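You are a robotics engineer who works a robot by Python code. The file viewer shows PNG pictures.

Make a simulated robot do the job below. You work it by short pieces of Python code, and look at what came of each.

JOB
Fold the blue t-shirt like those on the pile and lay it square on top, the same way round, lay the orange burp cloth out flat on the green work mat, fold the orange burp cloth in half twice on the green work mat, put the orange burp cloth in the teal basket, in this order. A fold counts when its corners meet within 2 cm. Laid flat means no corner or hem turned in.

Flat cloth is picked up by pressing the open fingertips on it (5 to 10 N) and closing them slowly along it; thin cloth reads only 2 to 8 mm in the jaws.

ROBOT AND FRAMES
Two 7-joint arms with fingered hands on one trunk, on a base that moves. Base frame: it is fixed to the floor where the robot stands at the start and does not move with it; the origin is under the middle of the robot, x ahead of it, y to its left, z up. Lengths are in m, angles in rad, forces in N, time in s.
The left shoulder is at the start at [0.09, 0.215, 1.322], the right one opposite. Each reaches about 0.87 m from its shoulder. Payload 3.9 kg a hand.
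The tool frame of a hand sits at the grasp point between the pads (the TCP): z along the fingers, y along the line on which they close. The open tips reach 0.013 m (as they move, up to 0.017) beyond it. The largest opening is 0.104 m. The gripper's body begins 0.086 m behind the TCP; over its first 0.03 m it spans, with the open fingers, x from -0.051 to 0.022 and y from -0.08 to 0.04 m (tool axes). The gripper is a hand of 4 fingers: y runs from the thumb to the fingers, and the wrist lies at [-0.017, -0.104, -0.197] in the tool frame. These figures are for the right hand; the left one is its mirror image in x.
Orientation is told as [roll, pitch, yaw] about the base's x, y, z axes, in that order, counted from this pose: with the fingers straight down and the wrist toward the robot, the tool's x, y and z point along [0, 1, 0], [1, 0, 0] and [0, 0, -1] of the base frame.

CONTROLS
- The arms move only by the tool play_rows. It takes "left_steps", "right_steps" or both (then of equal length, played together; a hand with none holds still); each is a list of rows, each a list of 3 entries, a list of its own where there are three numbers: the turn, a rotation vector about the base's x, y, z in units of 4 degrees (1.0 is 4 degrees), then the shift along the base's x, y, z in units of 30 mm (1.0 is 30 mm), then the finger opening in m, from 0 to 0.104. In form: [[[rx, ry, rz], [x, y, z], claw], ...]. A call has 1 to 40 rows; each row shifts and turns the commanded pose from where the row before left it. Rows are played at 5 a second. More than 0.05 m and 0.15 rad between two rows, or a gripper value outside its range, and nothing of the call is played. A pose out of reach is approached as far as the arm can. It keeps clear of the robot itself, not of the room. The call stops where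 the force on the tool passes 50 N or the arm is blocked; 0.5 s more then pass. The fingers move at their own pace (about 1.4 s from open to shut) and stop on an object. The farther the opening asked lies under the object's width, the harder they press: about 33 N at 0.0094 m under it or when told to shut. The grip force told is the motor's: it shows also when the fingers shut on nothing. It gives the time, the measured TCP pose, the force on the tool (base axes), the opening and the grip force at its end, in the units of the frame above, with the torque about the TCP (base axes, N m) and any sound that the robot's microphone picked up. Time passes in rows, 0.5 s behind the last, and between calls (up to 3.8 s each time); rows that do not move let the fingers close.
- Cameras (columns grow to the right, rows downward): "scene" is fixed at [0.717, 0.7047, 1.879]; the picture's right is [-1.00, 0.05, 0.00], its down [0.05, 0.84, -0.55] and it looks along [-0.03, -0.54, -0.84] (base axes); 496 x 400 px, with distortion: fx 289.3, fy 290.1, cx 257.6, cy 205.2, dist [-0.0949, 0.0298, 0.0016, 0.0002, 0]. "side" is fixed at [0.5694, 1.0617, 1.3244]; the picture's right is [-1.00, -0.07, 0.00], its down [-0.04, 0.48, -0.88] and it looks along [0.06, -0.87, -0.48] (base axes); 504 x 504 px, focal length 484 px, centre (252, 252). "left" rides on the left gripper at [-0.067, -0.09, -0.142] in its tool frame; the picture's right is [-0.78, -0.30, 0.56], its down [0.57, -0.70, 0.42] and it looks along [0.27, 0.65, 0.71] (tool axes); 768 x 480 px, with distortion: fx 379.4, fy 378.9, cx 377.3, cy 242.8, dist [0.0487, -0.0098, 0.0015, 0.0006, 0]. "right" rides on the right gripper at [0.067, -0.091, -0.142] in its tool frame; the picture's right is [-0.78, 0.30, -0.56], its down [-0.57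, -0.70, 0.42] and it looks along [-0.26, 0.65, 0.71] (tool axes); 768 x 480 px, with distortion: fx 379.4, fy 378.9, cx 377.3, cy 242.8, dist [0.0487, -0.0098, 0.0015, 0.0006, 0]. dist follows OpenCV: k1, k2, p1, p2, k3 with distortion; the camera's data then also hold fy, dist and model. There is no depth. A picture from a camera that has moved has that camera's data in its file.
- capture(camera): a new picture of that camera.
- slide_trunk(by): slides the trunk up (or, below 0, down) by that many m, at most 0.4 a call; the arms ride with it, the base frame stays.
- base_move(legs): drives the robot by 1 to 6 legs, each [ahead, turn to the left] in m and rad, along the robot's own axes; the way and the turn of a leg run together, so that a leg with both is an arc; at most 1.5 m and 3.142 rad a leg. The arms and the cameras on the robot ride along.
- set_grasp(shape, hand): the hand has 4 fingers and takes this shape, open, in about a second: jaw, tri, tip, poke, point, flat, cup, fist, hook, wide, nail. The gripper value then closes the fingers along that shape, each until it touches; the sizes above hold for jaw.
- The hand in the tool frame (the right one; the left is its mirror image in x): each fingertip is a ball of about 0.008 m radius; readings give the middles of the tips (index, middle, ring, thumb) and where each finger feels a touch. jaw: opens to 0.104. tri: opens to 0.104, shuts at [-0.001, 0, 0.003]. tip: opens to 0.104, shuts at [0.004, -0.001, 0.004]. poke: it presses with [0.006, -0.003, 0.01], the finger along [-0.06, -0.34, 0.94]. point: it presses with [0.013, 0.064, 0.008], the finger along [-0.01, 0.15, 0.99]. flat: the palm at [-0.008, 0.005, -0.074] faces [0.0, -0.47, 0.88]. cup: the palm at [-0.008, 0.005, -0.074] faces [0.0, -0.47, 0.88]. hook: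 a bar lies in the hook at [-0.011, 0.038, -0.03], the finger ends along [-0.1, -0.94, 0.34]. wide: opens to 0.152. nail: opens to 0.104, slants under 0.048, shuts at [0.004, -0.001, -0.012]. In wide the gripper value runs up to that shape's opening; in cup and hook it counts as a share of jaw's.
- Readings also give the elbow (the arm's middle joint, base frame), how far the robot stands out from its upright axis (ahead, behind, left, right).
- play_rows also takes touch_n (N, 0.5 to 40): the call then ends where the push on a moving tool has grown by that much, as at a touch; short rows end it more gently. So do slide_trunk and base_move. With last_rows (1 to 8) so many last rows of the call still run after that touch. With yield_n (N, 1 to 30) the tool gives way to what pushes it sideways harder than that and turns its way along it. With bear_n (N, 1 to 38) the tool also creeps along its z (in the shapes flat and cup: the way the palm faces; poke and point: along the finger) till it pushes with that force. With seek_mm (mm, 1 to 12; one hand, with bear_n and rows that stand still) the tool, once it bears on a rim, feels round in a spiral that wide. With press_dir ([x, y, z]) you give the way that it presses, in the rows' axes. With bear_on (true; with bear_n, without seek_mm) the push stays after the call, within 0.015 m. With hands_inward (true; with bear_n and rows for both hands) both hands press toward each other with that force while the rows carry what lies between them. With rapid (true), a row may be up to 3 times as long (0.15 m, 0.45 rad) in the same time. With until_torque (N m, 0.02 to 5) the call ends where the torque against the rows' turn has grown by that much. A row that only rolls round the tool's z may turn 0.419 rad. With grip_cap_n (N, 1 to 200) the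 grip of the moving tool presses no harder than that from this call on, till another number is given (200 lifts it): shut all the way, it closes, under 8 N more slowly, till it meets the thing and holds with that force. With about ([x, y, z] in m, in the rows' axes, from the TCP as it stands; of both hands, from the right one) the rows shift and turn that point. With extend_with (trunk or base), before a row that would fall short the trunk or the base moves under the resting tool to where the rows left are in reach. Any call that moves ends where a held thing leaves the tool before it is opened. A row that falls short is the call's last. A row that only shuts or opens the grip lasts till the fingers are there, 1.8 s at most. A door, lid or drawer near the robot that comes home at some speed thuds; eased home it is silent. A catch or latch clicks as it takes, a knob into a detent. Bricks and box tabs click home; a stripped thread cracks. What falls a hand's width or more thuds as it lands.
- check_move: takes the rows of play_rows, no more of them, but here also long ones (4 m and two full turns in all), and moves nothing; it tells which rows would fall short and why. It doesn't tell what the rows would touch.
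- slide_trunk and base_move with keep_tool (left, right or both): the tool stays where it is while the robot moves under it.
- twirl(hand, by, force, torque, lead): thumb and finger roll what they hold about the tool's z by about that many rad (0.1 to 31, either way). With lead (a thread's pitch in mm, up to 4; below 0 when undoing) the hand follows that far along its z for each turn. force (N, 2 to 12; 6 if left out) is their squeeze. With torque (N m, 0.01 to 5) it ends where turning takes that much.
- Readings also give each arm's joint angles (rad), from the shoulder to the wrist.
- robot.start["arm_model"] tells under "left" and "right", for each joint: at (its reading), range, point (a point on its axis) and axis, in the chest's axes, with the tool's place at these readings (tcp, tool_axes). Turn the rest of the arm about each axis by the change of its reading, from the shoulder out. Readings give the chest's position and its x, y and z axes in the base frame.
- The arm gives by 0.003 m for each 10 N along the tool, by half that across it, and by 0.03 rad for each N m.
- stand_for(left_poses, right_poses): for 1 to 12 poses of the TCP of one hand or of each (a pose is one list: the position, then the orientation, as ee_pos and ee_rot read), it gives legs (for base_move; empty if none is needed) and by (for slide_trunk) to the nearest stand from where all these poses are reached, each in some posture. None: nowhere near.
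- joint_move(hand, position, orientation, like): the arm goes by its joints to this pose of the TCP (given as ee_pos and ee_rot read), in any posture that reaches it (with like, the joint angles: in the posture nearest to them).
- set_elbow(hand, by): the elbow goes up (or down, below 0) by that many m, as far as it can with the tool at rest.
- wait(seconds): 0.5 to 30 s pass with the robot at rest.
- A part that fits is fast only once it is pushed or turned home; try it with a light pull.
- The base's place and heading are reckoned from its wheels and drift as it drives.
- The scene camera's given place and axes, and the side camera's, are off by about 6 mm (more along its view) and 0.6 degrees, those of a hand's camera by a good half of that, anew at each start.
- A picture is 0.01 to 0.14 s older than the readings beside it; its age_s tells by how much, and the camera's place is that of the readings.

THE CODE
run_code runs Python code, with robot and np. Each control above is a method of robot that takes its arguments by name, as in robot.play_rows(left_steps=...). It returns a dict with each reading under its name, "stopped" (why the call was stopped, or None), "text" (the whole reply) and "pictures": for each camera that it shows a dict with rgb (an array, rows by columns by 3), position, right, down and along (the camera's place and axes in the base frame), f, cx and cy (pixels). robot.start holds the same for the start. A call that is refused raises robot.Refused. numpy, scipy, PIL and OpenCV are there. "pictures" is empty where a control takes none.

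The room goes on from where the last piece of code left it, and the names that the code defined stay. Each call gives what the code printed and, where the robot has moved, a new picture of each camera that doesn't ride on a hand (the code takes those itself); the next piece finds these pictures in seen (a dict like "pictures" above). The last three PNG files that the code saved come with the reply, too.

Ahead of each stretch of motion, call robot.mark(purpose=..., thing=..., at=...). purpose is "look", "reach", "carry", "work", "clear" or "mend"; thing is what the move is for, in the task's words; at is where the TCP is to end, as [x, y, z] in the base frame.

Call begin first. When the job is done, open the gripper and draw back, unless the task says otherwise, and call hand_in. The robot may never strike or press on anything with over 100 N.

Request:
begin()

```text
The code runs in /workdir/runs/start0.
clock: 0.0
left_ee_pos: [0.5633, -0.0649, 1.181]
left_ee_rot: [0.0, 0.0, 0.001]
left_force: [1.2, 0.3, -0.1]
left_torque: [-0.03, 0.01, 0.03]
left_grip_width: 0.1037
left_gripper_force: 0.0
left_shape: jaw
left_fingertips: [[-0.0121, 0.0592, 0.0029], [0.0105, 0.0601, 0.0038], [0.0348, 0.0601, 0.0001], [0.0, -0.0596, 0.0018]]
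left_joint angles: [1.829, 0.703, -1.442, 1.553, -1.841, 1.312, -1.84]
left_elbow: [0.3582, 0.2764, 1.4173]
right_ee_pos: [0.3246, -0.4433, 1.0165]
right_ee_rot: [0.002, 0.002, 0.0]
right_force: [0.0, -0.1, 0.2]
right_torque: [0.02, -0.03, 0.0]
right_grip_width: 0.1035
right_gripper_force: 0.0
right_shape: jaw
right_fingertips: [[0.0118, 0.058, 0.0028], [-0.0112, 0.0602, 0.0038], [-0.0342, 0.0589, -0.0002], [-0.0006, -0.0601, 0.001]]
right_joint angles: [-0.934, 0.805, 0.593, 2.508, 0.972, -1.018, 0.154]
right_elbow: [-0.1283, -0.4146, 1.1942]
trunk travel left (down, up): [-0.75, 0.19]
robot x, y, heading: [0.0004, -0.0034, 0.001]
stands out: [0.641, 0.243, 0.343, 0.498]
chest position: [0.0005, 0.0004, 1.2982]
chest axes: [[1.0, 0.0, -0.0001], [0.0, 1.0, 0.0001], [0.0001, -0.0001, 1.0]]
at 0 s; pictures: scene, side
```

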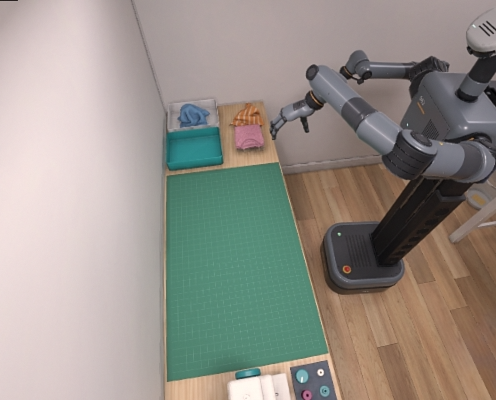

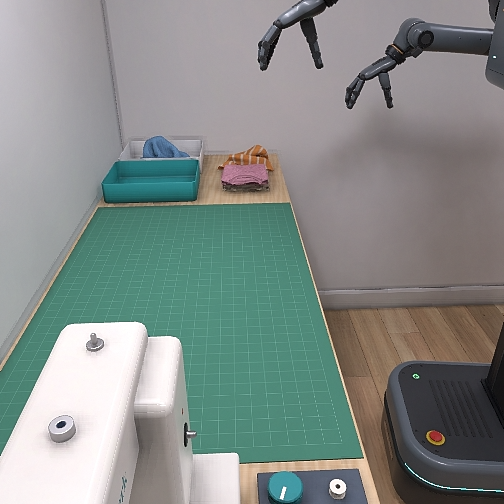

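```python
from PIL import Image
import cv2, json
print(robot.start.keys())
for k,p in robot.start['pictures'].items():
    print(k,{a:b for a,b in p.items() if a!='rgb'})
print(robot.start['arm_model'])
P=robot.start['pictures']
Image.fromarray(P['scene']['rgb']).crop((150,85,300,185)).resize((1200,800),Image.BICUBIC).save('a.png')
Image.fromarray(P['side']['rgb']).crop((90,120,310,220)).resize((1320,600),Image.BICUBIC).save('b.png')
```

```text
dict_keys(['stopped', 'text', 'clock', 'left_ee_pos', 'left_ee_rot', 'left_force', 'left_torque', 'left_grip_width', 'left_gripper_force', 'left_shape', 'left_fingertips', 'left_joint angles', 'left_elbow', 'right_ee_pos', 'right_ee_rot', 'right_force', 'right_torque', 'right_grip_width', 'right_gripper_force', 'right_shape', 'right_fingertips', 'right_joint angles', 'right_elbow', 'trunk travel left (down, up)', 'robot x, y, heading', 'stands out', 'chest position', 'chest axes', 'pictures', 'arm_model'])
scene {'position': array([0.717 , 0.7047, 1.879 ]), 'right': array([-0.9985,  0.0539,  0.    ]), 'down': array([ 0.0452,  0.8369, -0.5454]), 'along': array([-0.0294, -0.5446, -0.8382]), 'f': 289.3, 'cx': 257.6, 'cy': 205.2, 'fy': 290.1, 'dist': array([-0.0949,  0.0298,  0.0016,  0.0002,  0.    ]), 'model': 'radial', 'age_s': 0.053}
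right {'position': array([ 0.2345, -0.375 ,  1.1579]), 'right': array([ 0.2961, -0.7757,  0.5574]), 'down': array([-0.7007, -0.5729, -0.4251]), 'along': array([ 0.6491, -0.2648, -0.7132]), 'f': 379.4, 'cx': 377.3, 'cy': 242.8, 'fy': 378.9, 'dist': array([ 0.0487, -0.0098,  0.0015,  0.0006,  0.    ]), 'model': 'radial', 'age_s': 0.028}
left {'position': array([ 0.4737, -0.1325,  1.3224]), 'right': array([-0.2938, -0.7775, -0.5561]), 'down': array([-0.7021,  0.5703, -0.4263]), 'along': array([ 0.6485,  0.2652, -0.7134]), 'f': 379.4, 'cx': 377.3, 'cy': 242.8, 'fy': 378.9, 'dist': array([ 0.0487, -0.0098,  0.0015,  0.0006,  0.    ]), 'model': 'radial', 'age_s': 0.045}
side {'position': array([0.5694, 1.0617, 1.3244]), 'right': array([-0.9974, -0.0727,  0.    ]), 'down': array([-0.035 ,  0.4797, -0.8767]), 'along': array([ 0.0638, -0.8744, -0.481 ]), 'f': 483.7, 'cx': 252.0, 'cy': 252.0, 'age_s': 0.061}
{'left': {'at': [1.82963, 0.70407, -1.44147, 1.55299, -1.84115, 1.31249, -1.84045], 'range': [[-1.15192, 2.96706], [-0.40143, 2.56563], [-2.56563, 2.56563], [0.03491, 2.51327], [-2.86234, 2.86234], [-2.00713, 2.00713], [-3.00197, 3.00197]], 'point': [[0.0698, 0.1537, 0.0001], [0.0897, 0.2156, 0.0247], [0.1668, 0.2422, 0.0543], [0.357, 0.2762, 0.1217], [0.4225, 0.1842, 0.1265], [0.4584, -0.0482, 0.0795], [0.4915, -0.0482, 0.0356]], 'axis': [[0.0, -0.9554, -0.2954], [-0.256, -0.2856, 0.9235], [-0.8888, -0.3061, -0.341], [0.3029, 0.166, -0.9385], [-0.3596, 0.9318, 0.0488], [0.7696, 0.2666, 0.5802], [-0.602, 0.0001, 0.7985]], 'slides': [False, False, False, False, False, False, False], 'tcp': [0.5629, -0.065, -0.117], 'tool_axes': [[-0.0002, 1.0, -0.0002], [1.0, 0.0002, 0.0002], [0.0002, -0.0002, -1.0]]}, 'right': {'at': [-0.93288, 0.8039, 0.59394, 2.50734, 0.97285, -1.01753, 0.15307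], 'range': [[-1.15192, 2.96706], [-0.40143, 2.56563], [-2.56563, 2.56563], [0.03491, 2.51327], [-2.86234, 2.86234], [-2.00713, 2.00713], [-3.00197, 3.00197]], 'point': [[0.0698, -0.1534, 0.0001], [0.0533, -0.2204, 0.008], [-0.0077, -0.2738, -0.0228], [-0.1289, -0.4168, -0.1048], [-0.0166, -0.4283, -0.1097], [0.2199, -0.4591, -0.084], [0.253, -0.4591, -0.128]], 'axis': [[0.0, -0.9553, 0.2956], [-0.5956, 0.2375, 0.7674], [-0.7035, -0.6154, -0.3555], [-0.0119, -0.4899, 0.8717], [0.9878, 0.1298, 0.0865], [0.1218, -0.9883, 0.092], [0.6019, -0.0001, -0.7985]], 'slides': [False, False, False, False, False, False, False], 'tcp': [0.3243, -0.4423, -0.2806], 'tool_axes': [[0.0, 1.0, -0.0002], [1.0, 0.0, 0.0002], [0.0002, -0.0002, -1.0]]}}
at 0 s; pictures: a.png, b.png
```

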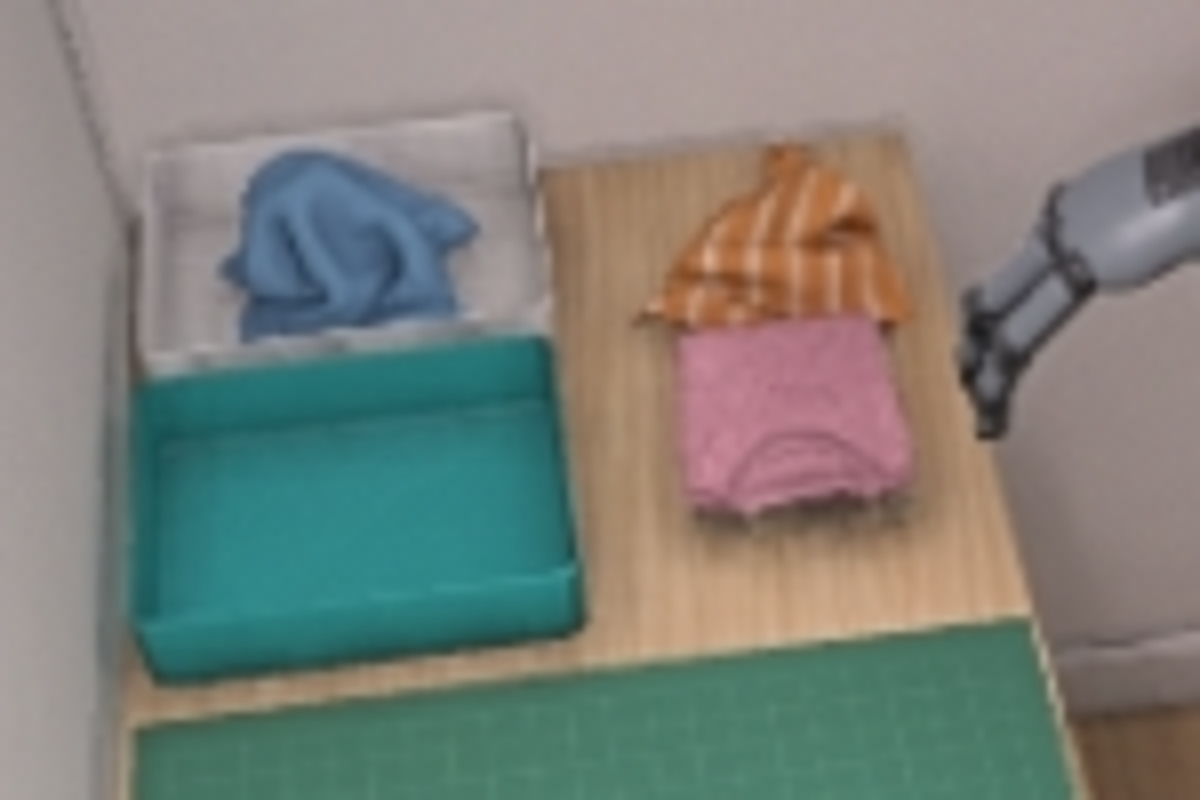

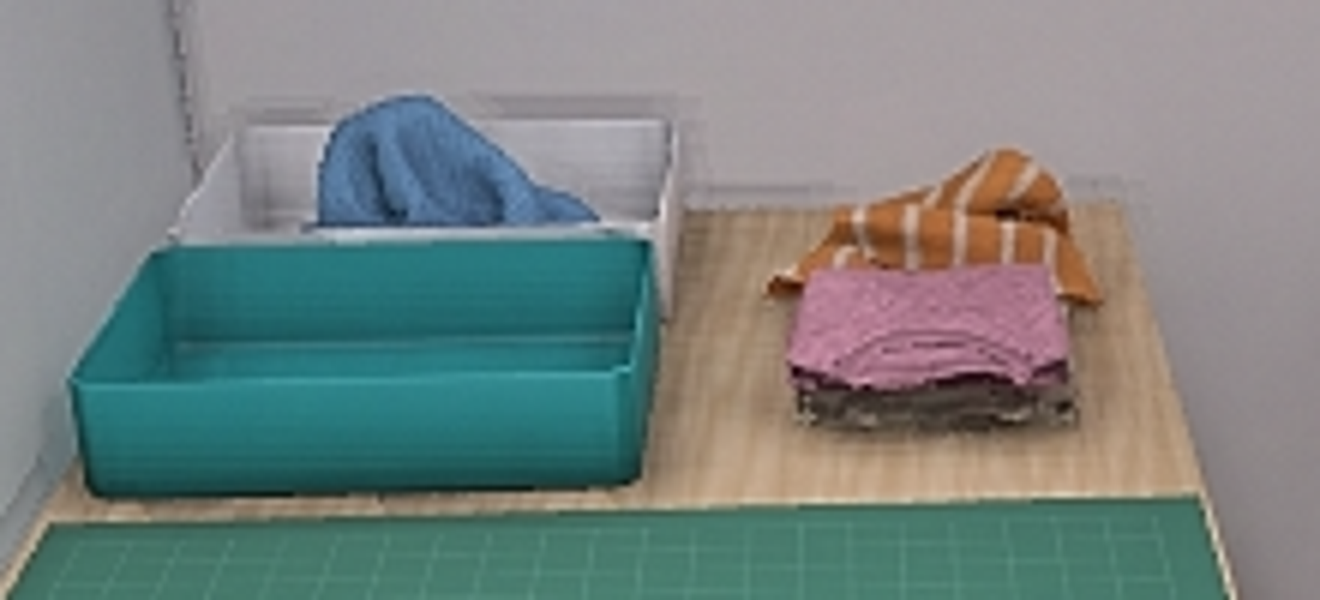

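```python
def ray(p,uv):
    uv=np.array(uv,float).reshape(-1,1,2)
    K=np.array([[p['f'],0,p['cx']],[0,p.get('fy',p['f']),p['cy']],[0,0,1]])
    n=cv2.undistortPoints(uv,K,np.array(p.get('dist',np.zeros(5)),float)).reshape(-1,2)
    d=n[:,:1]*p['right']+n[:,1:]*p['down']+p['along']
    return d/np.linalg.norm(d,axis=1,keepdims=True)
def onz(p,uv,z):
    d=ray(p,uv); t=(z-p['position'][2])/d[:,2]
    return p['position']+t[:,None]*d
def proj(p,X):
    X=np.array(X,float).reshape(-1,3)-p['position']
    c=np.stack([X@p['right'],X@p['down'],X@p['along']],1)
    K=np.array([[p['f'],0,p['cx']],[0,p.get('fy',p['f']),p['cy']],[0,0,1]])
    uv,_=cv2.projectPoints(c,np.zeros(3),np.zeros(3),K,np.array(p.get('dist',np.zeros(5)),float))
    return uv.reshape(-1,2)
def tri(*obs):
    A=np.zeros((3,3));b=np.zeros(3)
    for p,uv in obs:
        d=ray(p,uv)[0];M=np.eye(3)-np.outer(d,d);A+=M;b+=M@p['position']
    X=np.linalg.solve(A,b)
    return X.round(4),[np.round(proj(p,X)[0]-uv,1) for p,uv in obs]
np.set_printoptions(precision=4,suppress=True,linewidth=150)
S,D=P['scene'],P['side']
def a(u,v): return (150+u/8-.5,85+v/8-.5)
def b(u,v): return (90+u/6-.5,120+v/6-.5)
print('mat near-right',tri((S,a(1030,618)),(D,b(1197,496))))
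print('mat far-right',tri((S,a(133,730)),(D,b(50,523))))
print('table corner',tri((S,a(902,133)),(D,b(1120,203))))
print('mat near-left',tri((S,(327,353)),(D,(361,458))))
print('pink',tri((S,a(680,336)),(D,b(806,269))),tri((S,a(875,316)),(D,b(1052,265))))
print('teal',tri((S,a(137,622)),(D,b(72,382))),tri((S,a(575,567)),(D,b(630,368))),tri((S,a(548,338)),(D,b(652,240))))
print('white',tri((S,a(517,113)),(D,b(677,121))),tri((S,a(147,155)),(D,b(240,126))))
Image.fromarray(P['left']['rgb']).save('a.png');Image.fromarray(P['right']['rgb']).save('b.png')
```

```text
mat near-right (array([ 0.5571, -0.2823,  0.7593]), [array([ 0.1, -0. ]), array([-0.2,  0. ])])
mat far-right (array([ 1.1276, -0.2329,  0.748 ]), [array([ 0.4, -0.1]), array([-0.7,  0.1])])
table corner (array([ 0.6085, -0.7899,  0.7513]), [array([-0.1,  0.1]), array([ 0.2, -0. ])])
mat near-left (array([0.4602, 0.6112, 0.7622]), [array([ 1.8, -0.2]), array([-4.7,  0.5])])
pink (array([ 0.7798, -0.5227,  0.7916]), [array([-0.3,  0.1]), array([ 0.5, -0.1])]) (array([ 0.6424, -0.5349,  0.7927]), [array([ 0.1, -0. ]), array([-0.2,  0. ])])
teal (array([ 1.1156, -0.266 ,  0.8104]), [array([-0.1,  0.1]), array([ 0.2, -0. ])]) (array([ 0.8418, -0.2902,  0.8158]), [array([ 0.3, -0.1]), array([-0.6,  0.1])]) (array([ 0.8659, -0.5033,  0.8125]), [array([0., 0.]), array([-0.,  0.])])
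white (array([ 0.8948, -0.7557,  0.8088]), [array([ 0.2, -0. ]), array([-0.4,  0.1])]) (array([ 1.1689, -0.7273,  0.8083]), [array([-0.2,  0.1]), array([ 0.2, -0. ])])
at 0 s; pictures: a.png, b.png
```

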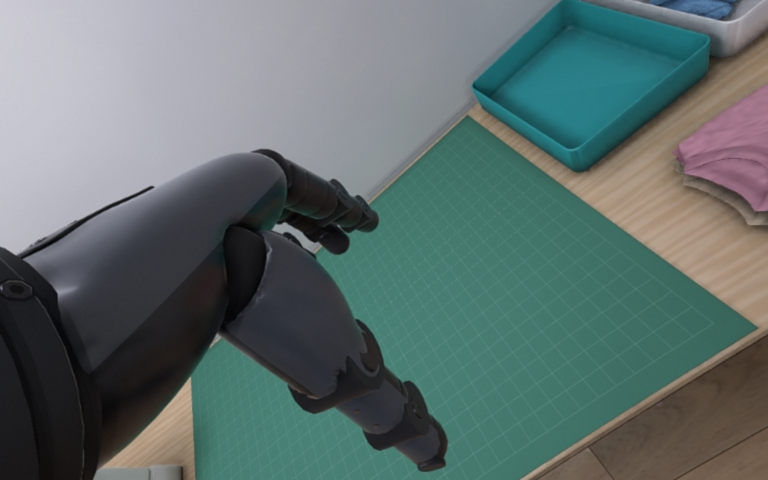

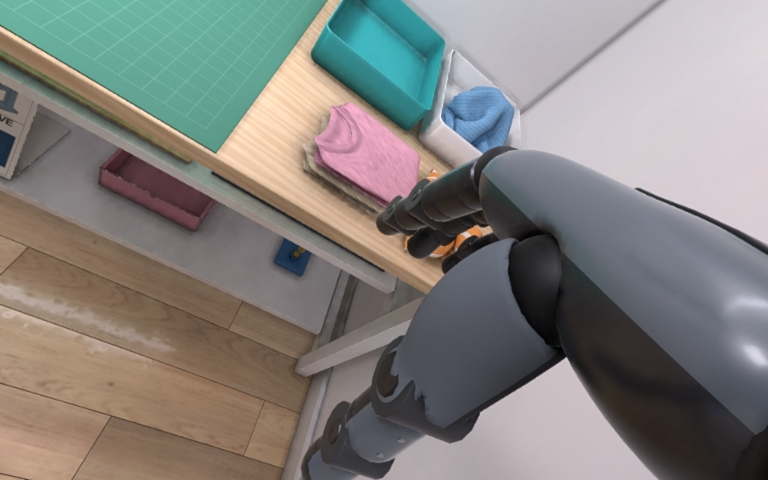

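```python
def ortho(p,z,x0,x1,y0,y1,res=0.001,grid=0.05):
    # picture: up = +x, left = +y
    xs=np.arange(x1,x0,-res);ys=np.arange(y1,y0,-res)
    Y,X=np.meshgrid(ys,xs)
    Pt=np.stack([X.ravel(),Y.ravel(),np.full(X.size,z)],1)
    uv=proj(p,Pt).astype(np.float32)
    dep=(Pt-p['position'])@p['along']; uv[dep<0.02]=-100
    c=(Pt-p['position']); rr=np.hypot(c@p['right'],c@p['down'])/np.maximum(dep,1e-6); uv[rr>1.5]=-100
    im=cv2.remap(p['rgb'],uv[:,0].reshape(X.shape),uv[:,1].reshape(X.shape),cv2.INTER_CUBIC)
    im=np.ascontiguousarray(im)
    if grid:
        ov=im.copy()
        for x in np.arange(np.ceil(x0/grid)*grid,x1,grid):
            r=int(round((x1-x)/res));cv2.line(ov,(0,r),(im.shape[1],r),(255,255,0),1)
        for y in np.arange(np.ceil(y0/grid)*grid,y1,grid):
            r=int(round((y1-y)/res));cv2.line(ov,(r,0),(r,im.shape[0]),(255,255,0),1)
        im=cv2.addWeighted(im,.75,ov,.25,0)
        for x in np.arange(np.ceil(x0/grid)*grid,x1,grid):
            r=int(round((x1-x)/res));cv2.putText(im,'%.2f'%x,(2,r-2),0,.4,(255,255,255),1)
        for y in np.arange(np.ceil(y0/grid)*grid,y1,grid):
            r=int(round((y1-y)/res));cv2.putText(im,'%.2f'%y,(r+2,12),0,.4,(255,255,255),1)
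    return im
def save(im,n): Image.fromarray(im).save(n)
save(ortho(S,.75,.35,1.3,-.9,.9,.0013,.1),'a.png')
save(np.hstack([ortho(P[k],.79,.55,.9,-.8,-.3,.0008) for k in('right','left')]),'b.png')
save(np.array(Image.fromarray(P['right']['rgb']).crop((280,30,540,270)).resize((1040,960),Image.BICUBIC)),'c.png')
```

```text
at 0 s; pictures: a.png, b.png, c.png
```

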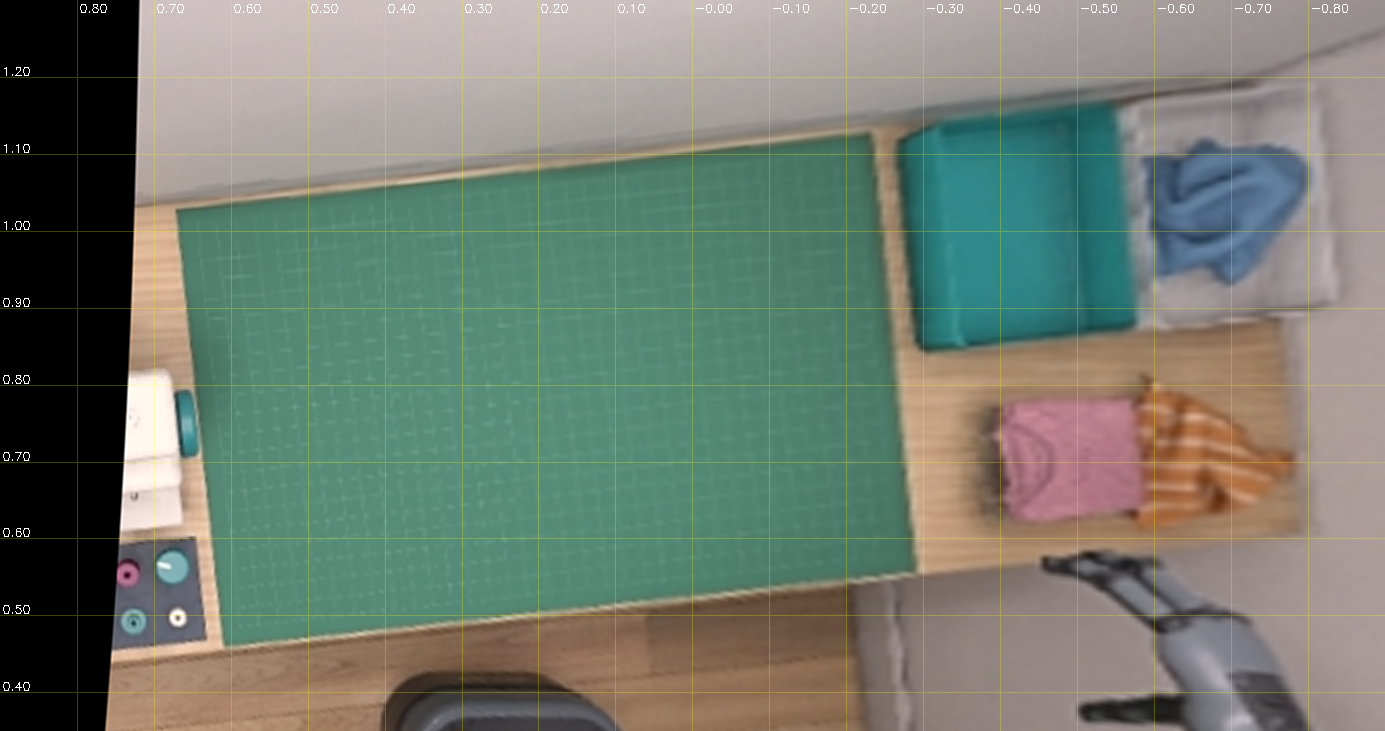

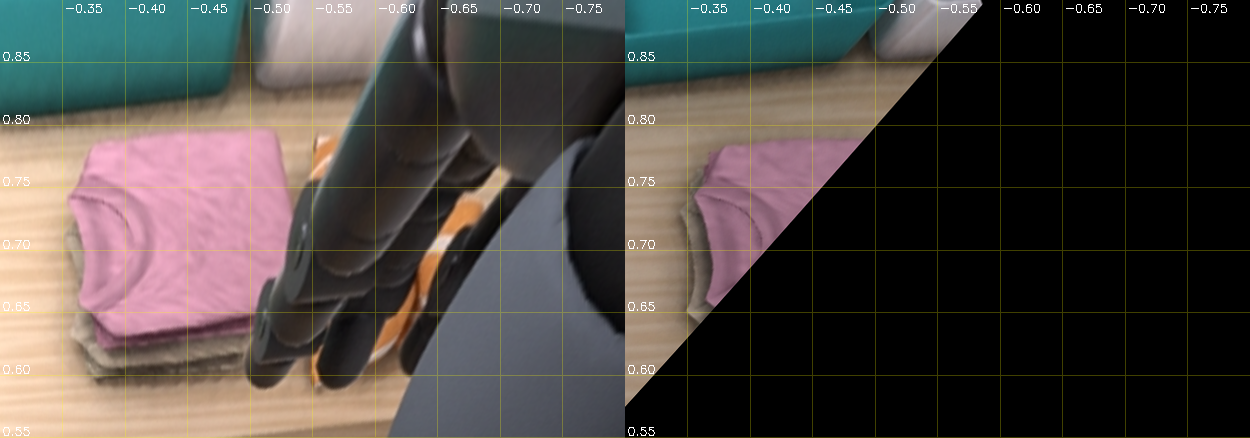

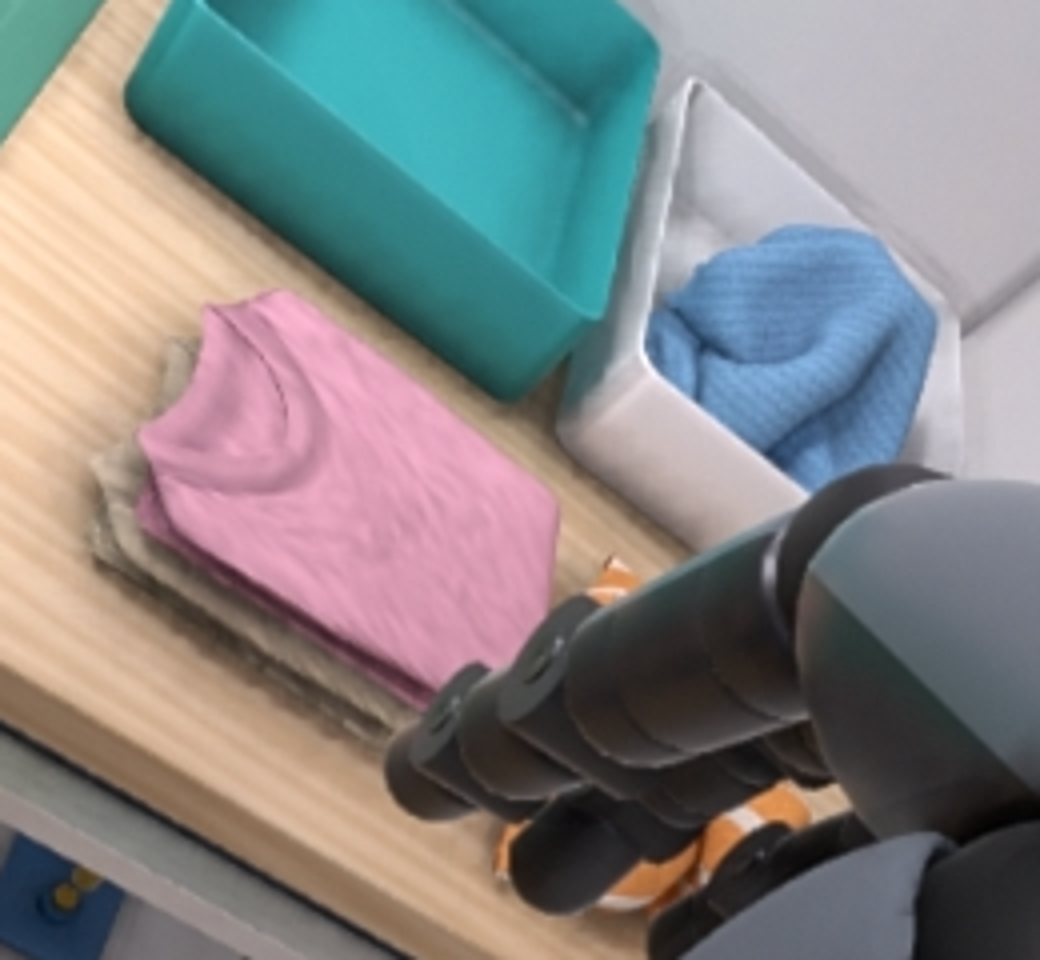

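```python
print(tri((S,(347,269)),(D,(436,437))),tri((S,(339,234)),(D,(416,377))))
save(ortho(S,.27,-.5,.7,-.6,.6,.0015,.1),'a.png')
save(ortho(S,.0,-.6,.8,-1.2,.6,.002,.1),'b.png')
R0=P['right'];L0=P['left']
def c(u,v): return (280+u/4-.5,30+v/4-.5)
print('blue top',tri((S,a(310,152)),(D,b(412,96))), tri((D,b(412,96)),(R0,c(880,250))))
print('mat corner',tri((S,a(1030,618)),(D,b(1197,496)),(R0,(216,152)),(L0,(758,327))))
print('mat corner far',tri((S,a(133,730)),(D,b(50,523)),(L0,(468,115))))
for xyz in ([1.02,-.66,.82],):
    print(robot.stand_for(right_poses=[xyz+[0,0,-.4],[.75,-.1,.76,0,0,0],[.71,-.45,.8,0,0,0]],left_poses=[[.9,.15,.76,0,0,0],[.71,-.37,.8,0,0,-1.]]))
```

```text
(array([0.1507, 0.1301, 0.2648]), [array([ 1.3, -0.1]), array([-3.1,  0.2])]) (array([ 0.1499, -0.1051,  0.2578]), [array([ 1.2, -0.1]), array([-2.4,  0.2])])
blue top (array([ 1.0379, -0.6698,  0.846 ]), [array([-0.5,  0.2]), array([ 0.7, -0.1])]) (array([ 1.0215, -0.5955,  0.8698]), [array([-0.4, -1. ]), array([-1.6,  1.3])])
mat corner (array([ 0.5593, -0.2827,  0.7601]), [array([-0.3, -0.2]), array([-1. , -0.3]), array([0.7, 0.3]), array([2.4, 5.2])])
mat corner far (array([ 1.1242, -0.2221,  0.757 ]), [array([0.3, 0.4]), array([-1.3, -1.3]), array([1.3, 0.9])])
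{'stopped': None, 'text': 'legs: [[0.0, -0.541], [0.4373, 0.0], [0.0, 0.803]]\nby: -0.1', 'legs': [[0.0, -0.541], [0.4373, 0.0], [0.0, 0.803]], 'by': -0.1, 'pictures': {}}
at 0 s; pictures: scene, side, a.png, b.png
```

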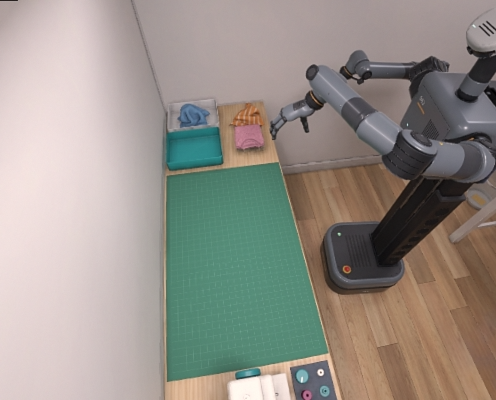

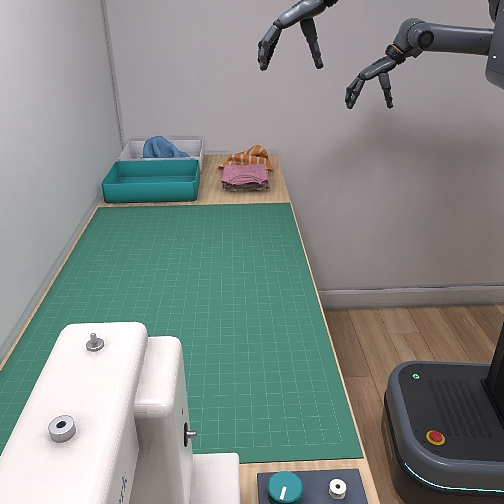

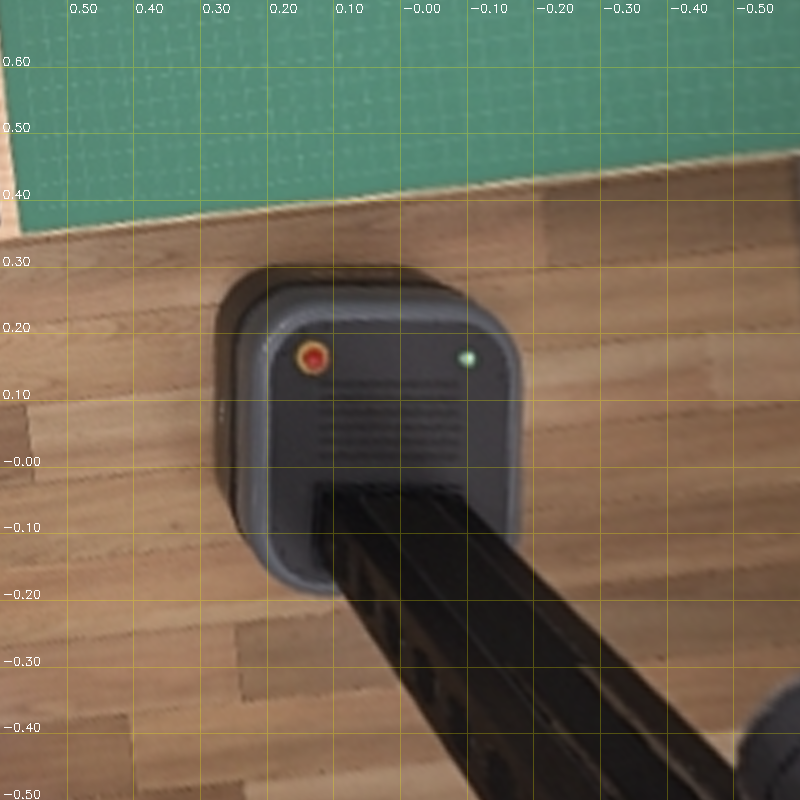

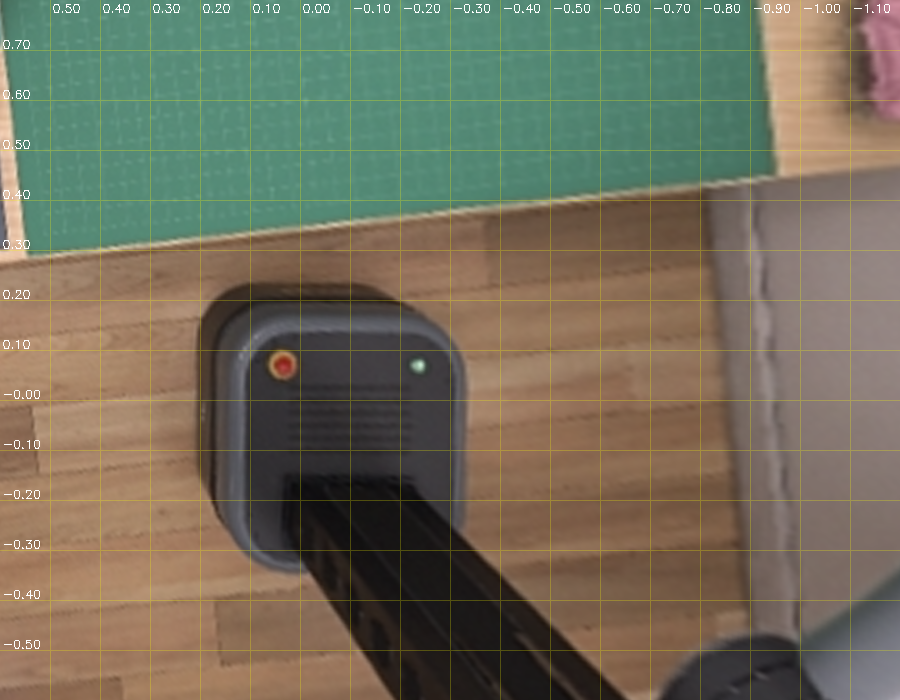

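```python
from scipy.spatial.transform import Rotation as Rot, Slerp
from scipy.optimize import least_squares
TH=0.108
RT=Rot.from_euler('z',TH).as_matrix()      # table -> base
def T2B(p): return np.array(p,float)@RT.T
def B2T(p): return np.array(p,float)@RT
R00=np.array([[0,1,0],[1,0,0],[0,0,-1.]]).T
def Rrpy(r): return Rot.from_euler('xyz',r).as_matrix()@R00
def ori(yaw=0,pitch=0,roll=0):
    # table axes, degrees; pitch>0: fingers lean forward (away from wrist side)
    return Rot.from_euler('xyz',[roll,-pitch,yaw],degrees=True).as_matrix()@R00
def camT(p):
    q=dict(p)
    for k in('position','right','down','along'): q[k]=B2T(p[k])
    return q
AM=robot.start['arm_model']
def fk(h,q,pts=False):
    m=AM[h];R=np.eye(3);t=np.zeros(3);PP=[]
    for i in range(7):
        ax=np.array(m['axis'][i]);ax/=np.linalg.norm(ax);pt=np.array(m['point'][i])
        PP.append(R@pt+t)
        Ri=Rot.from_rotvec(ax*(q[i]-m['at'][i])).as_matrix()
        t=R@(pt-Ri@pt)+t;R=R@Ri
    out=(R@np.array(m['tcp'])+t,R@np.array(m['tool_axes']).T)
    return out+(np.array(PP),) if pts else out
def ik(h,p,R,stand,q0=None):
    # stand=(u,v,heading rel. table,chest z); p,R in table axes
    Rc=Rot.from_euler('z',stand[2]).as_matrix();pc=Rc.T@(np.array(p)-[stand[0],stand[1],stand[3]]);Rr=Rc.T@R
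    rg=np.array(AM[h]['range']);s=1 if h=='left' else -1
    best=None
    for q00 in ([q0] if q0 is not None else [np.array([.3,.8,-.6*s,1.5,-1.*s,.5*s,-.3*s]),np.array(AM[h]['at'])]):
        def f(q):
            a_,b_=fk(h,q);return np.r_[a_-pc,.2*Rot.from_matrix(b_@Rr.T).as_rotvec(),.001*(q-q00)]
        r=least_squares(f,np.clip(q00,rg[:,0]+.06,rg[:,1]-.06),bounds=(rg[:,0]+.05,rg[:,1]-.05),max_nfev=60)
        e=np.linalg.norm(r.fun[:6])
        if best is None or e<best[0]: best=(e,r.x)
    return round(best[0],4),best[1].round(2)
print(fk('left',AM['left']['at']))
for st in[(.225,-.19,0,1.2),(.225,-.19,0,1.12),(.225,-.12,0,1.15)]:
    print(st)
    for h,p,R in [('right',[.943,-.75,.82],ori(-20,10)),('right',[.943,-.75,1.15],ori(-20,45)),('right',[.67,-.77,.77],ori(0)),('right',[1.0,-.25,.755],ori(0,0)),('left',[1.0,.15,.755],ori(0)),('right',[.56,-.25,.755],ori(0)),('left',[.56,.1,.755],ori(0)),('left',[.66,-.44,.8],ori(-70)),('right',[.7,-.2,1.25],ori(0,60))]:
        print(h,p,ik(h,p,R,st))
```

```text
(array([ 0.5629, -0.065 , -0.117 ]), array([[-0.0002,  1.    ,  0.0002],
       [ 1.    ,  0.0002, -0.0002],
       [-0.0002,  0.0002, -1.    ]]))
(0.225, -0.19, 0, 1.2)
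right [0.943, -0.75, 0.82] (np.float64(0.0), array([ 0.67,  0.63, -0.05,  0.71,  0.48, -0.66,  0.15]))
right [0.943, -0.75, 1.15] (np.float64(0.0), array([ 0.5 ,  0.72,  0.22,  1.5 ,  0.24, -0.75,  0.33]))
right [0.67, -0.77, 0.77] (np.float64(0.0), array([-0.28,  0.88,  0.21,  1.6 ,  1.07, -0.85, -0.25]))
right [1.0, -0.25, 0.755] (np.float64(0.008), array([ 1.27,  0.06, -2.08,  0.36,  1.5 , -0.46,  0.99]))
left [1.0, 0.15, 0.755] (np.float64(0.0069), array([ 1.08,  0.48, -1.37,  0.36,  1.52, -0.46,  0.13]))
right [0.56, -0.25, 0.755] (np.float64(0.0), array([-0.45,  0.29, -0.89,  2.13, -0.62, -1.16,  0.86]))
left [0.56, 0.1, 0.755] (np.float64(0.0), array([-0.72,  0.63, -0.27,  2.31,  0.02, -0.83,  0.53]))
left [0.66, -0.44, 0.8] (np.float64(0.0002), array([ 0.72,  0.  , -1.17,  1.44,  0.55, -1.01,  0.18]))
right [0.7, -0.2, 1.25] (np.float64(0.0), array([ 0.62,  0.14, -0.85,  2.36, -0.82, -1.56,  0.72]))
(0.225, -0.19, 0, 1.12)
right [0.943, -0.75, 0.82] (np.float64(0.0), array([ 0.63,  0.72, -0.04,  0.96,  0.49, -0.87,  0.22]))
right [0.943, -0.75, 1.15] (np.float64(0.0), array([ 0.62,  0.87,  0.15,  1.48,  0.34, -0.86,  0.37]))
right [0.67, -0.77, 0.77] (np.float64(0.0), array([-0.34,  0.95,  0.35,  1.76,  1.11, -1.  , -0.17]))
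right [1.0, -0.25, 0.755] (np.float64(0.0), array([ 1.03,  0.01, -0.43,  0.58,  0.15, -0.92,  0.6 ]))
left [1.0, 0.15, 0.755] (np.float64(0.0), array([ 0.91,  0.33,  0.02,  0.65,  0.33, -0.92, -0.05]))
right [0.56, -0.25, 0.755] (np.float64(0.0), array([-0.32,  0.37, -0.97,  2.35, -0.54, -1.45,  0.86]))
left [0.56, 0.1, 0.755] (np.float64(0.0014), array([-0.83,  1.92, -0.24,  2.46, -0.28, -0.66,  1.98]))
left [0.66, -0.44, 0.8] (np.float64(0.0), array([ 0.71, -0.06, -1.01,  1.57,  0.52, -1.25,  0.12]))
right [0.7, -0.2, 1.25] (np.float64(0.0), array([ 1.02,  0.26, -0.74,  2.34, -0.5 , -1.82,  0.78]))
(0.225, -0.12, 0, 1.15)
right [0.943, -0.75, 0.82] (np.float64(0.0018), array([ 0.99,  0.88, -0.9 ,  0.36,  1.44, -0.52, -0.06]))
right [0.943, -0.75, 1.15] (np.float64(0.0), array([ 0.62,  0.93,  0.19,  1.3 ,  0.51, -0.71,  0.21]))
right [0.67, -0.77, 0.77] (np.float64(0.0), array([-0.17,  0.94,  0.36,  1.43,  1.2 , -1.02, -0.45]))
right [1.0, -0.25, 0.755] (np.float64(0.0), array([ 0.94,  0.1 , -0.38,  0.63,  0.18, -0.86,  0.48]))
left [1.0, 0.15, 0.755] (np.float64(0.0), array([ 0.89,  0.21, -0.01,  0.64,  0.2 , -0.87,  0.09]))
right [0.56, -0.25, 0.755] (np.float64(0.0), array([-0.51,  0.46, -0.75,  2.39, -0.44, -1.22,  0.76]))
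left [0.56, 0.1, 0.755] (np.float64(0.0), array([-0.71,  0.35, -0.41,  2.46, -0.18, -1.08,  0.39]))
left [0.66, -0.44, 0.8] (np.float64(0.0002), array([ 0.87, -0.22, -1.1 ,  1.23,  0.57, -1.06,  0.19]))
right [0.7, -0.2, 1.25] (np.float64(0.0001), array([ 0.53, -0.21, -0.59,  2.46, -0.78, -1.43,  0.23]))
at 0 s; pictures: none, as the robot has not moved
```

```python
def drive(legs,s=(0,0,0)):
    x,y,h=s
    for d,t in legs:
        for i in range(100):
            h+=t/200;x+=d/100*np.cos(h);y+=d/100*np.sin(h);h+=t/200
    return np.array([x,y,h])
tg=T2B([.222,-.17,0])
r=least_squares(lambda z:drive([[z[0],z[1]],[z[0],TH-z[1]]],(0,-.003,0))[:2]-tg[:2],[.15,-.9]);z=r.x
legs=[[float(z[0]),float(z[1])],[float(z[0]),float(TH-z[1])]];print(legs)
# sweep check of right hand / elbow against the side wall and base against the table
mn=9;mu=0
for f in np.linspace(0,2,41):
    lg=[[legs[0][0]*min(f,1),legs[0][1]*min(f,1)],[legs[1][0]*max(f-1,0),legs[1][1]*max(f-1,0)]]
    s=drive(lg);Rz=Rot.from_euler('z',s[2]).as_matrix()
    for p_ in([.4,-.5,0],[.25,-.5,0],[-.18,-.47,0]): mn=min(mn,B2T(Rz@p_+[s[0],s[1],0])[1])
    for p_ in([.143,.11,0],[.143,-.11,0]): mu=max(mu,B2T(Rz@p_+[s[0],s[1],0])[0]+.1)
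print(mn,mu)
if mn>-.78 and mu<.5:
    robot.mark(purpose='reach',thing='blue t-shirt',at=T2B([.94,-.75,.84]).tolist())
    r=robot.base_move(legs=legs);print(r['text'])
    r=robot.slide_trunk(by=-.09);print(r['text'])
    ST=r
```

```text
[[0.14751529307980413, -1.1262905205580118], [0.14751529307980413, 1.234290520558012]]
-0.7848113466353003 0.4653233704742944
at 0 s; pictures: none, as the robot has not moved
```

```python
robot.mark(purpose='reach',thing='blue t-shirt',at=T2B([.94,-.75,.84]).tolist())
r=robot.base_move(legs=legs);print(r['stopped'],r['robot x, y, heading'])
r=robot.slide_trunk(by=-.09);print(r['text'])
ST=r
def cap(n):
    r=robot.capture(camera=n);return camT(r['pictures'][n])
cr=cap('right');cl=cap('left');save(cr['rgb'],'a.png');save(cl['rgb'],'b.png')
```

```text
None [0.2364, -0.1434, 0.087]
clock: 8.3
left_ee_pos: [0.8022, -0.1584, 1.091]
left_ee_rot: [-0.002, 0.002, 0.089]
left_force: [0.2, -0.3, -0.6]
left_torque: [0.03, -0.04, 0.0]
left_grip_width: 0.1037
left_gripper_force: 0.0
left_shape: jaw
left_fingertips: [[-0.0121, 0.0592, 0.0029], [0.0105, 0.0601, 0.0038], [0.0348, 0.0601, 0.0001], [0.0, -0.0596, 0.0018]]
left_joint angles: [1.827, 0.703, -1.443, 1.557, -1.845, 1.311, -1.836]
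left_elbow: [0.5675, 0.16, 1.3302]
right_ee_pos: [0.5982, -0.5552, 0.9276]
right_ee_rot: [0.0, -0.001, 0.088]
right_force: [0.7, -0.3, 0.0]
right_torque: [0.0, 0.01, 0.04]
right_grip_width: 0.1035
right_gripper_force: 0.1
right_shape: jaw
right_fingertips: [[0.0118, 0.058, 0.0028], [-0.0112, 0.0602, 0.0038], [-0.0351, 0.0601, -0.0009], [-0.0006, -0.0601, 0.001]]
right_joint angles: [-0.932, 0.801, 0.585, 2.505, 0.965, -1.012, 0.152]
right_elbow: [0.1458, -0.5672, 1.1028]
trunk travel left (down, up): [-0.66, 0.28]
robot x, y, heading: [0.2364, -0.1434, 0.087]
stands out: [0.64, 0.241, 0.343, 0.497]
chest position: [0.2356, -0.143, 1.2096]
chest axes: [[0.9961, 0.0882, 0.0003], [-0.0882, 0.9961, 0.0], [-0.0003, 0.0, 1.0]]
at 8 s; pictures: scene, side, a.png, b.png
```

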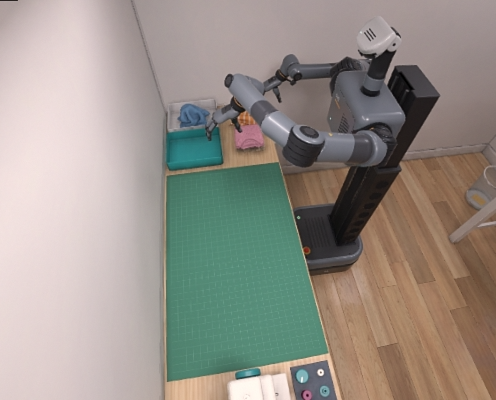

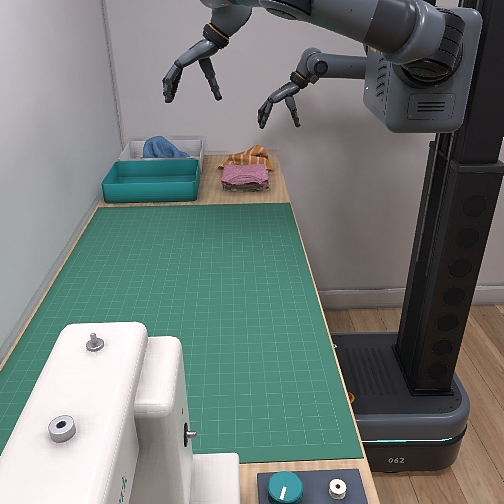

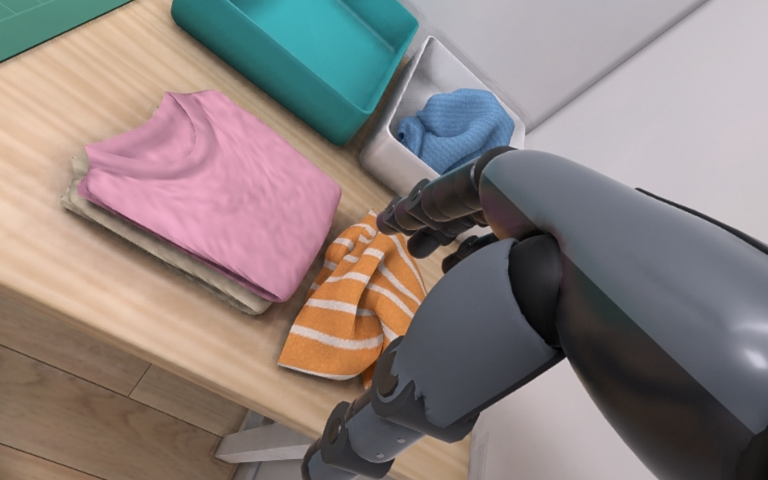

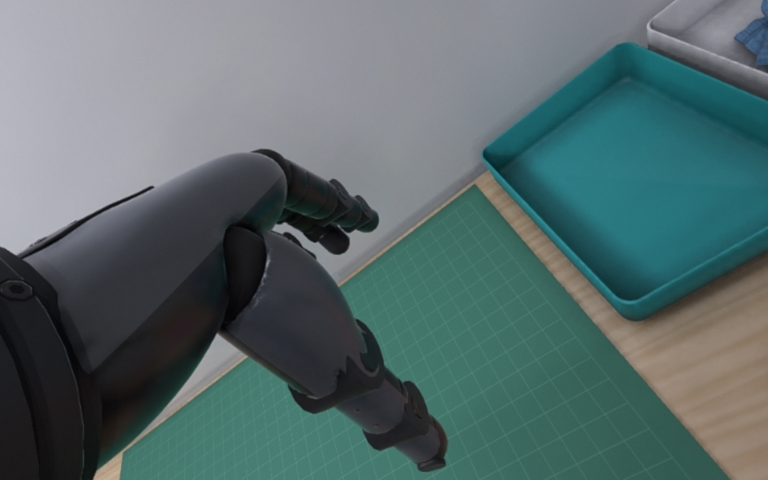

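```python
from scipy.interpolate import PchipInterpolator
CL={'left':.104,'right':.104}
def pose(h): return B2T(ST[h+'_ee_pos']),RT.T@Rrpy(ST[h+'_ee_rot'])
def yprof(R):
    e=Rot.from_matrix(R@R00.T).as_euler('xyz',degrees=True);return np.array([e[2],-e[1],e[0]]).round(1)
def status():
    print('t',ST['clock'],'stopped',ST['stopped'])
    for h in('left','right'):
        p,R=pose(h);print(h,p,'ypr',yprof(R),'F',B2T(ST[h+'_force']).round(1),'w',ST[h+'_grip_width'],'gf',ST[h+'_gripper_force'],'elb',B2T(ST[h+'_elbow']).round(2),'q',ST[h+'_joint angles'])
    extra=[l for l in ST['text'].split('\n') if any(w in l for w in('touch','sound','short','heard','feel'))]
    if extra: print(extra)
def curve(h,wps,ts,ease=True,start=None):
    # wps: list of (p,R,claw) (None = keep); ts: row number at which each is reached
    p0,R0_=start or pose(h);Ps=[p0];Rs=[R0_];Cs=[CL[h]]
    for w in wps:
        w=list(w)+[None]*(3-len(w))
        Ps.append(Ps[-1] if w[0] is None else np.array(w[0],float));Rs.append(Rs[-1] if w[1] is None else w[1]);Cs.append(Cs[-1] if w[2] is None else w[2])
    t=np.r_[0,ts].astype(float);n=int(t[-1]);k=np.arange(1,n+1)
    def itp(Y):
        Y=np.array(Y,float)
        if ease: return PchipInterpolator(np.r_[-1,t,n+1],np.concatenate([Y[:1],Y,Y[-1:]]))(k)
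        return np.stack([np.interp(k,t,y) for y in Y.reshape(len(t),-1).T],1).reshape((n,)+Y.shape[1:])
    pp=itp(Ps);cc=np.interp(k,t,Cs)
    ang=np.r_[0,np.cumsum([Rot.from_matrix(Rs[i+1]@Rs[i].T).magnitude()+1e-9 for i in range(len(Rs)-1)])]
    rr=Slerp(ang,Rot.from_matrix(np.array(Rs)))(np.clip(itp(ang),0,ang[-1])).as_matrix()
    return list(zip(pp,rr,cc))
def rows(h,cv_,start=None):
    p,R=start or pose(h);out=[]
    for p1,R1,c1 in cv_:
        rv=T2B(Rot.from_matrix(R1@R.T).as_rotvec());d=T2B(p1-p)
        out.append([(rv/np.radians(4)).tolist(),(d/.03).tolist(),float(np.clip(c1,0,.104))]);p,R=p1,R1
    return out
def play(L=None,R=None,check=False,quiet=False,**kw):
    global ST
    a_={}
    if L is not None:a_['left_steps']=rows('left',L)
    if R is not None:a_['right_steps']=rows('right',R)
    if check:
        for k,v in a_.items(): print(k,len(v),'max step',max(np.linalg.norm(x[1]) for x in v)*.03,'max turn',max(np.linalg.norm(x[0]) for x in v)*np.radians(4))
        print(robot.check_move(**a_)['text']);return
    ST=robot.play_rows(**a_,**kw)
    if L is not None:CL['left']=L[-1][2]
    if R is not None:CL['right']=R[-1][2]
    if not quiet or ST['stopped']:status()
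    return ST
def mark(purpose,thing,at): robot.mark(purpose=purpose,thing=thing,at=T2B(at).tolist())
def crop(p,box,s=3): return np.array(Image.fromarray(p['rgb']).crop(box).resize((int((box[2]-box[0])*s),int((box[3]-box[1])*s)),Image.BICUBIC))
pile1=cr;pile0=camT(R0);pileL=camT(L0);S0=camT(S);D0=camT(D)
status()
print('collar near',tri((pile1,(86,146)),(pile0,c(137,436))))
print('collar far',tri((pile1,(166,92)),(pile0,c(206,305))))
print('shoulder far',tri((pile1,(216,90)),(pile0,c(288,290))))
print('fold far',tri((pile1,(341,188)),(pile0,c(558,503))))
print('white corner',tri((pile1,(430,37)),(pile0,c(694,79))),tri((pile1,(388,128)),(pile0,c(642,352))))
save(ortho(pile1,.79,.52,.85,-.85,-.38,.0005),'a.png');save(crop(pile1,(50,70,370,330),3.5),'b.png')
```

```text
t 8.3 stopped None
left [ 0.7805 -0.2439  1.091 ] ypr [-1.1 -0.1 -0.1] F [ 0.2 -0.3 -0.6] w 0.1037 gf 0.0 elb [0.58 0.1  1.33] q [1.827, 0.703, -1.443, 1.557, -1.845, 1.311, -1.836]
right [ 0.5349 -0.6164  0.9276] ypr [-1.1  0.1  0. ] F [ 0.7 -0.4  0. ] w 0.1035 gf 0.1 elb [ 0.08 -0.58  1.1 ] q [-0.932, 0.801, 0.585, 2.505, 0.965, -1.012, 0.152]
collar near (array([ 0.6055, -0.4302,  0.7994]), [array([0.4, 2.8]), array([-0.1, -1.4])])
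collar far (array([ 0.6884, -0.4306,  0.7991]), [array([0. , 1.6]), array([ 0.1, -0.8])])
shoulder far (array([ 0.7193, -0.4548,  0.8051]), [array([-0.1,  1.5]), array([ 0.1, -0.8])])
fold far (array([ 0.7141, -0.5933,  0.8047]), [array([0.2, 1.7]), array([-0.1, -1. ])])
white corner (array([ 1.0324, -0.5932,  0.8441]), [array([ 0.2, -0.3]), array([-0.1,  0.2])]) (array([ 0.7992, -0.6007,  0.8353]), [array([-0.3,  1.6]), array([ 0.2, -1. ])])
at 8 s; pictures: a.png, b.png
```

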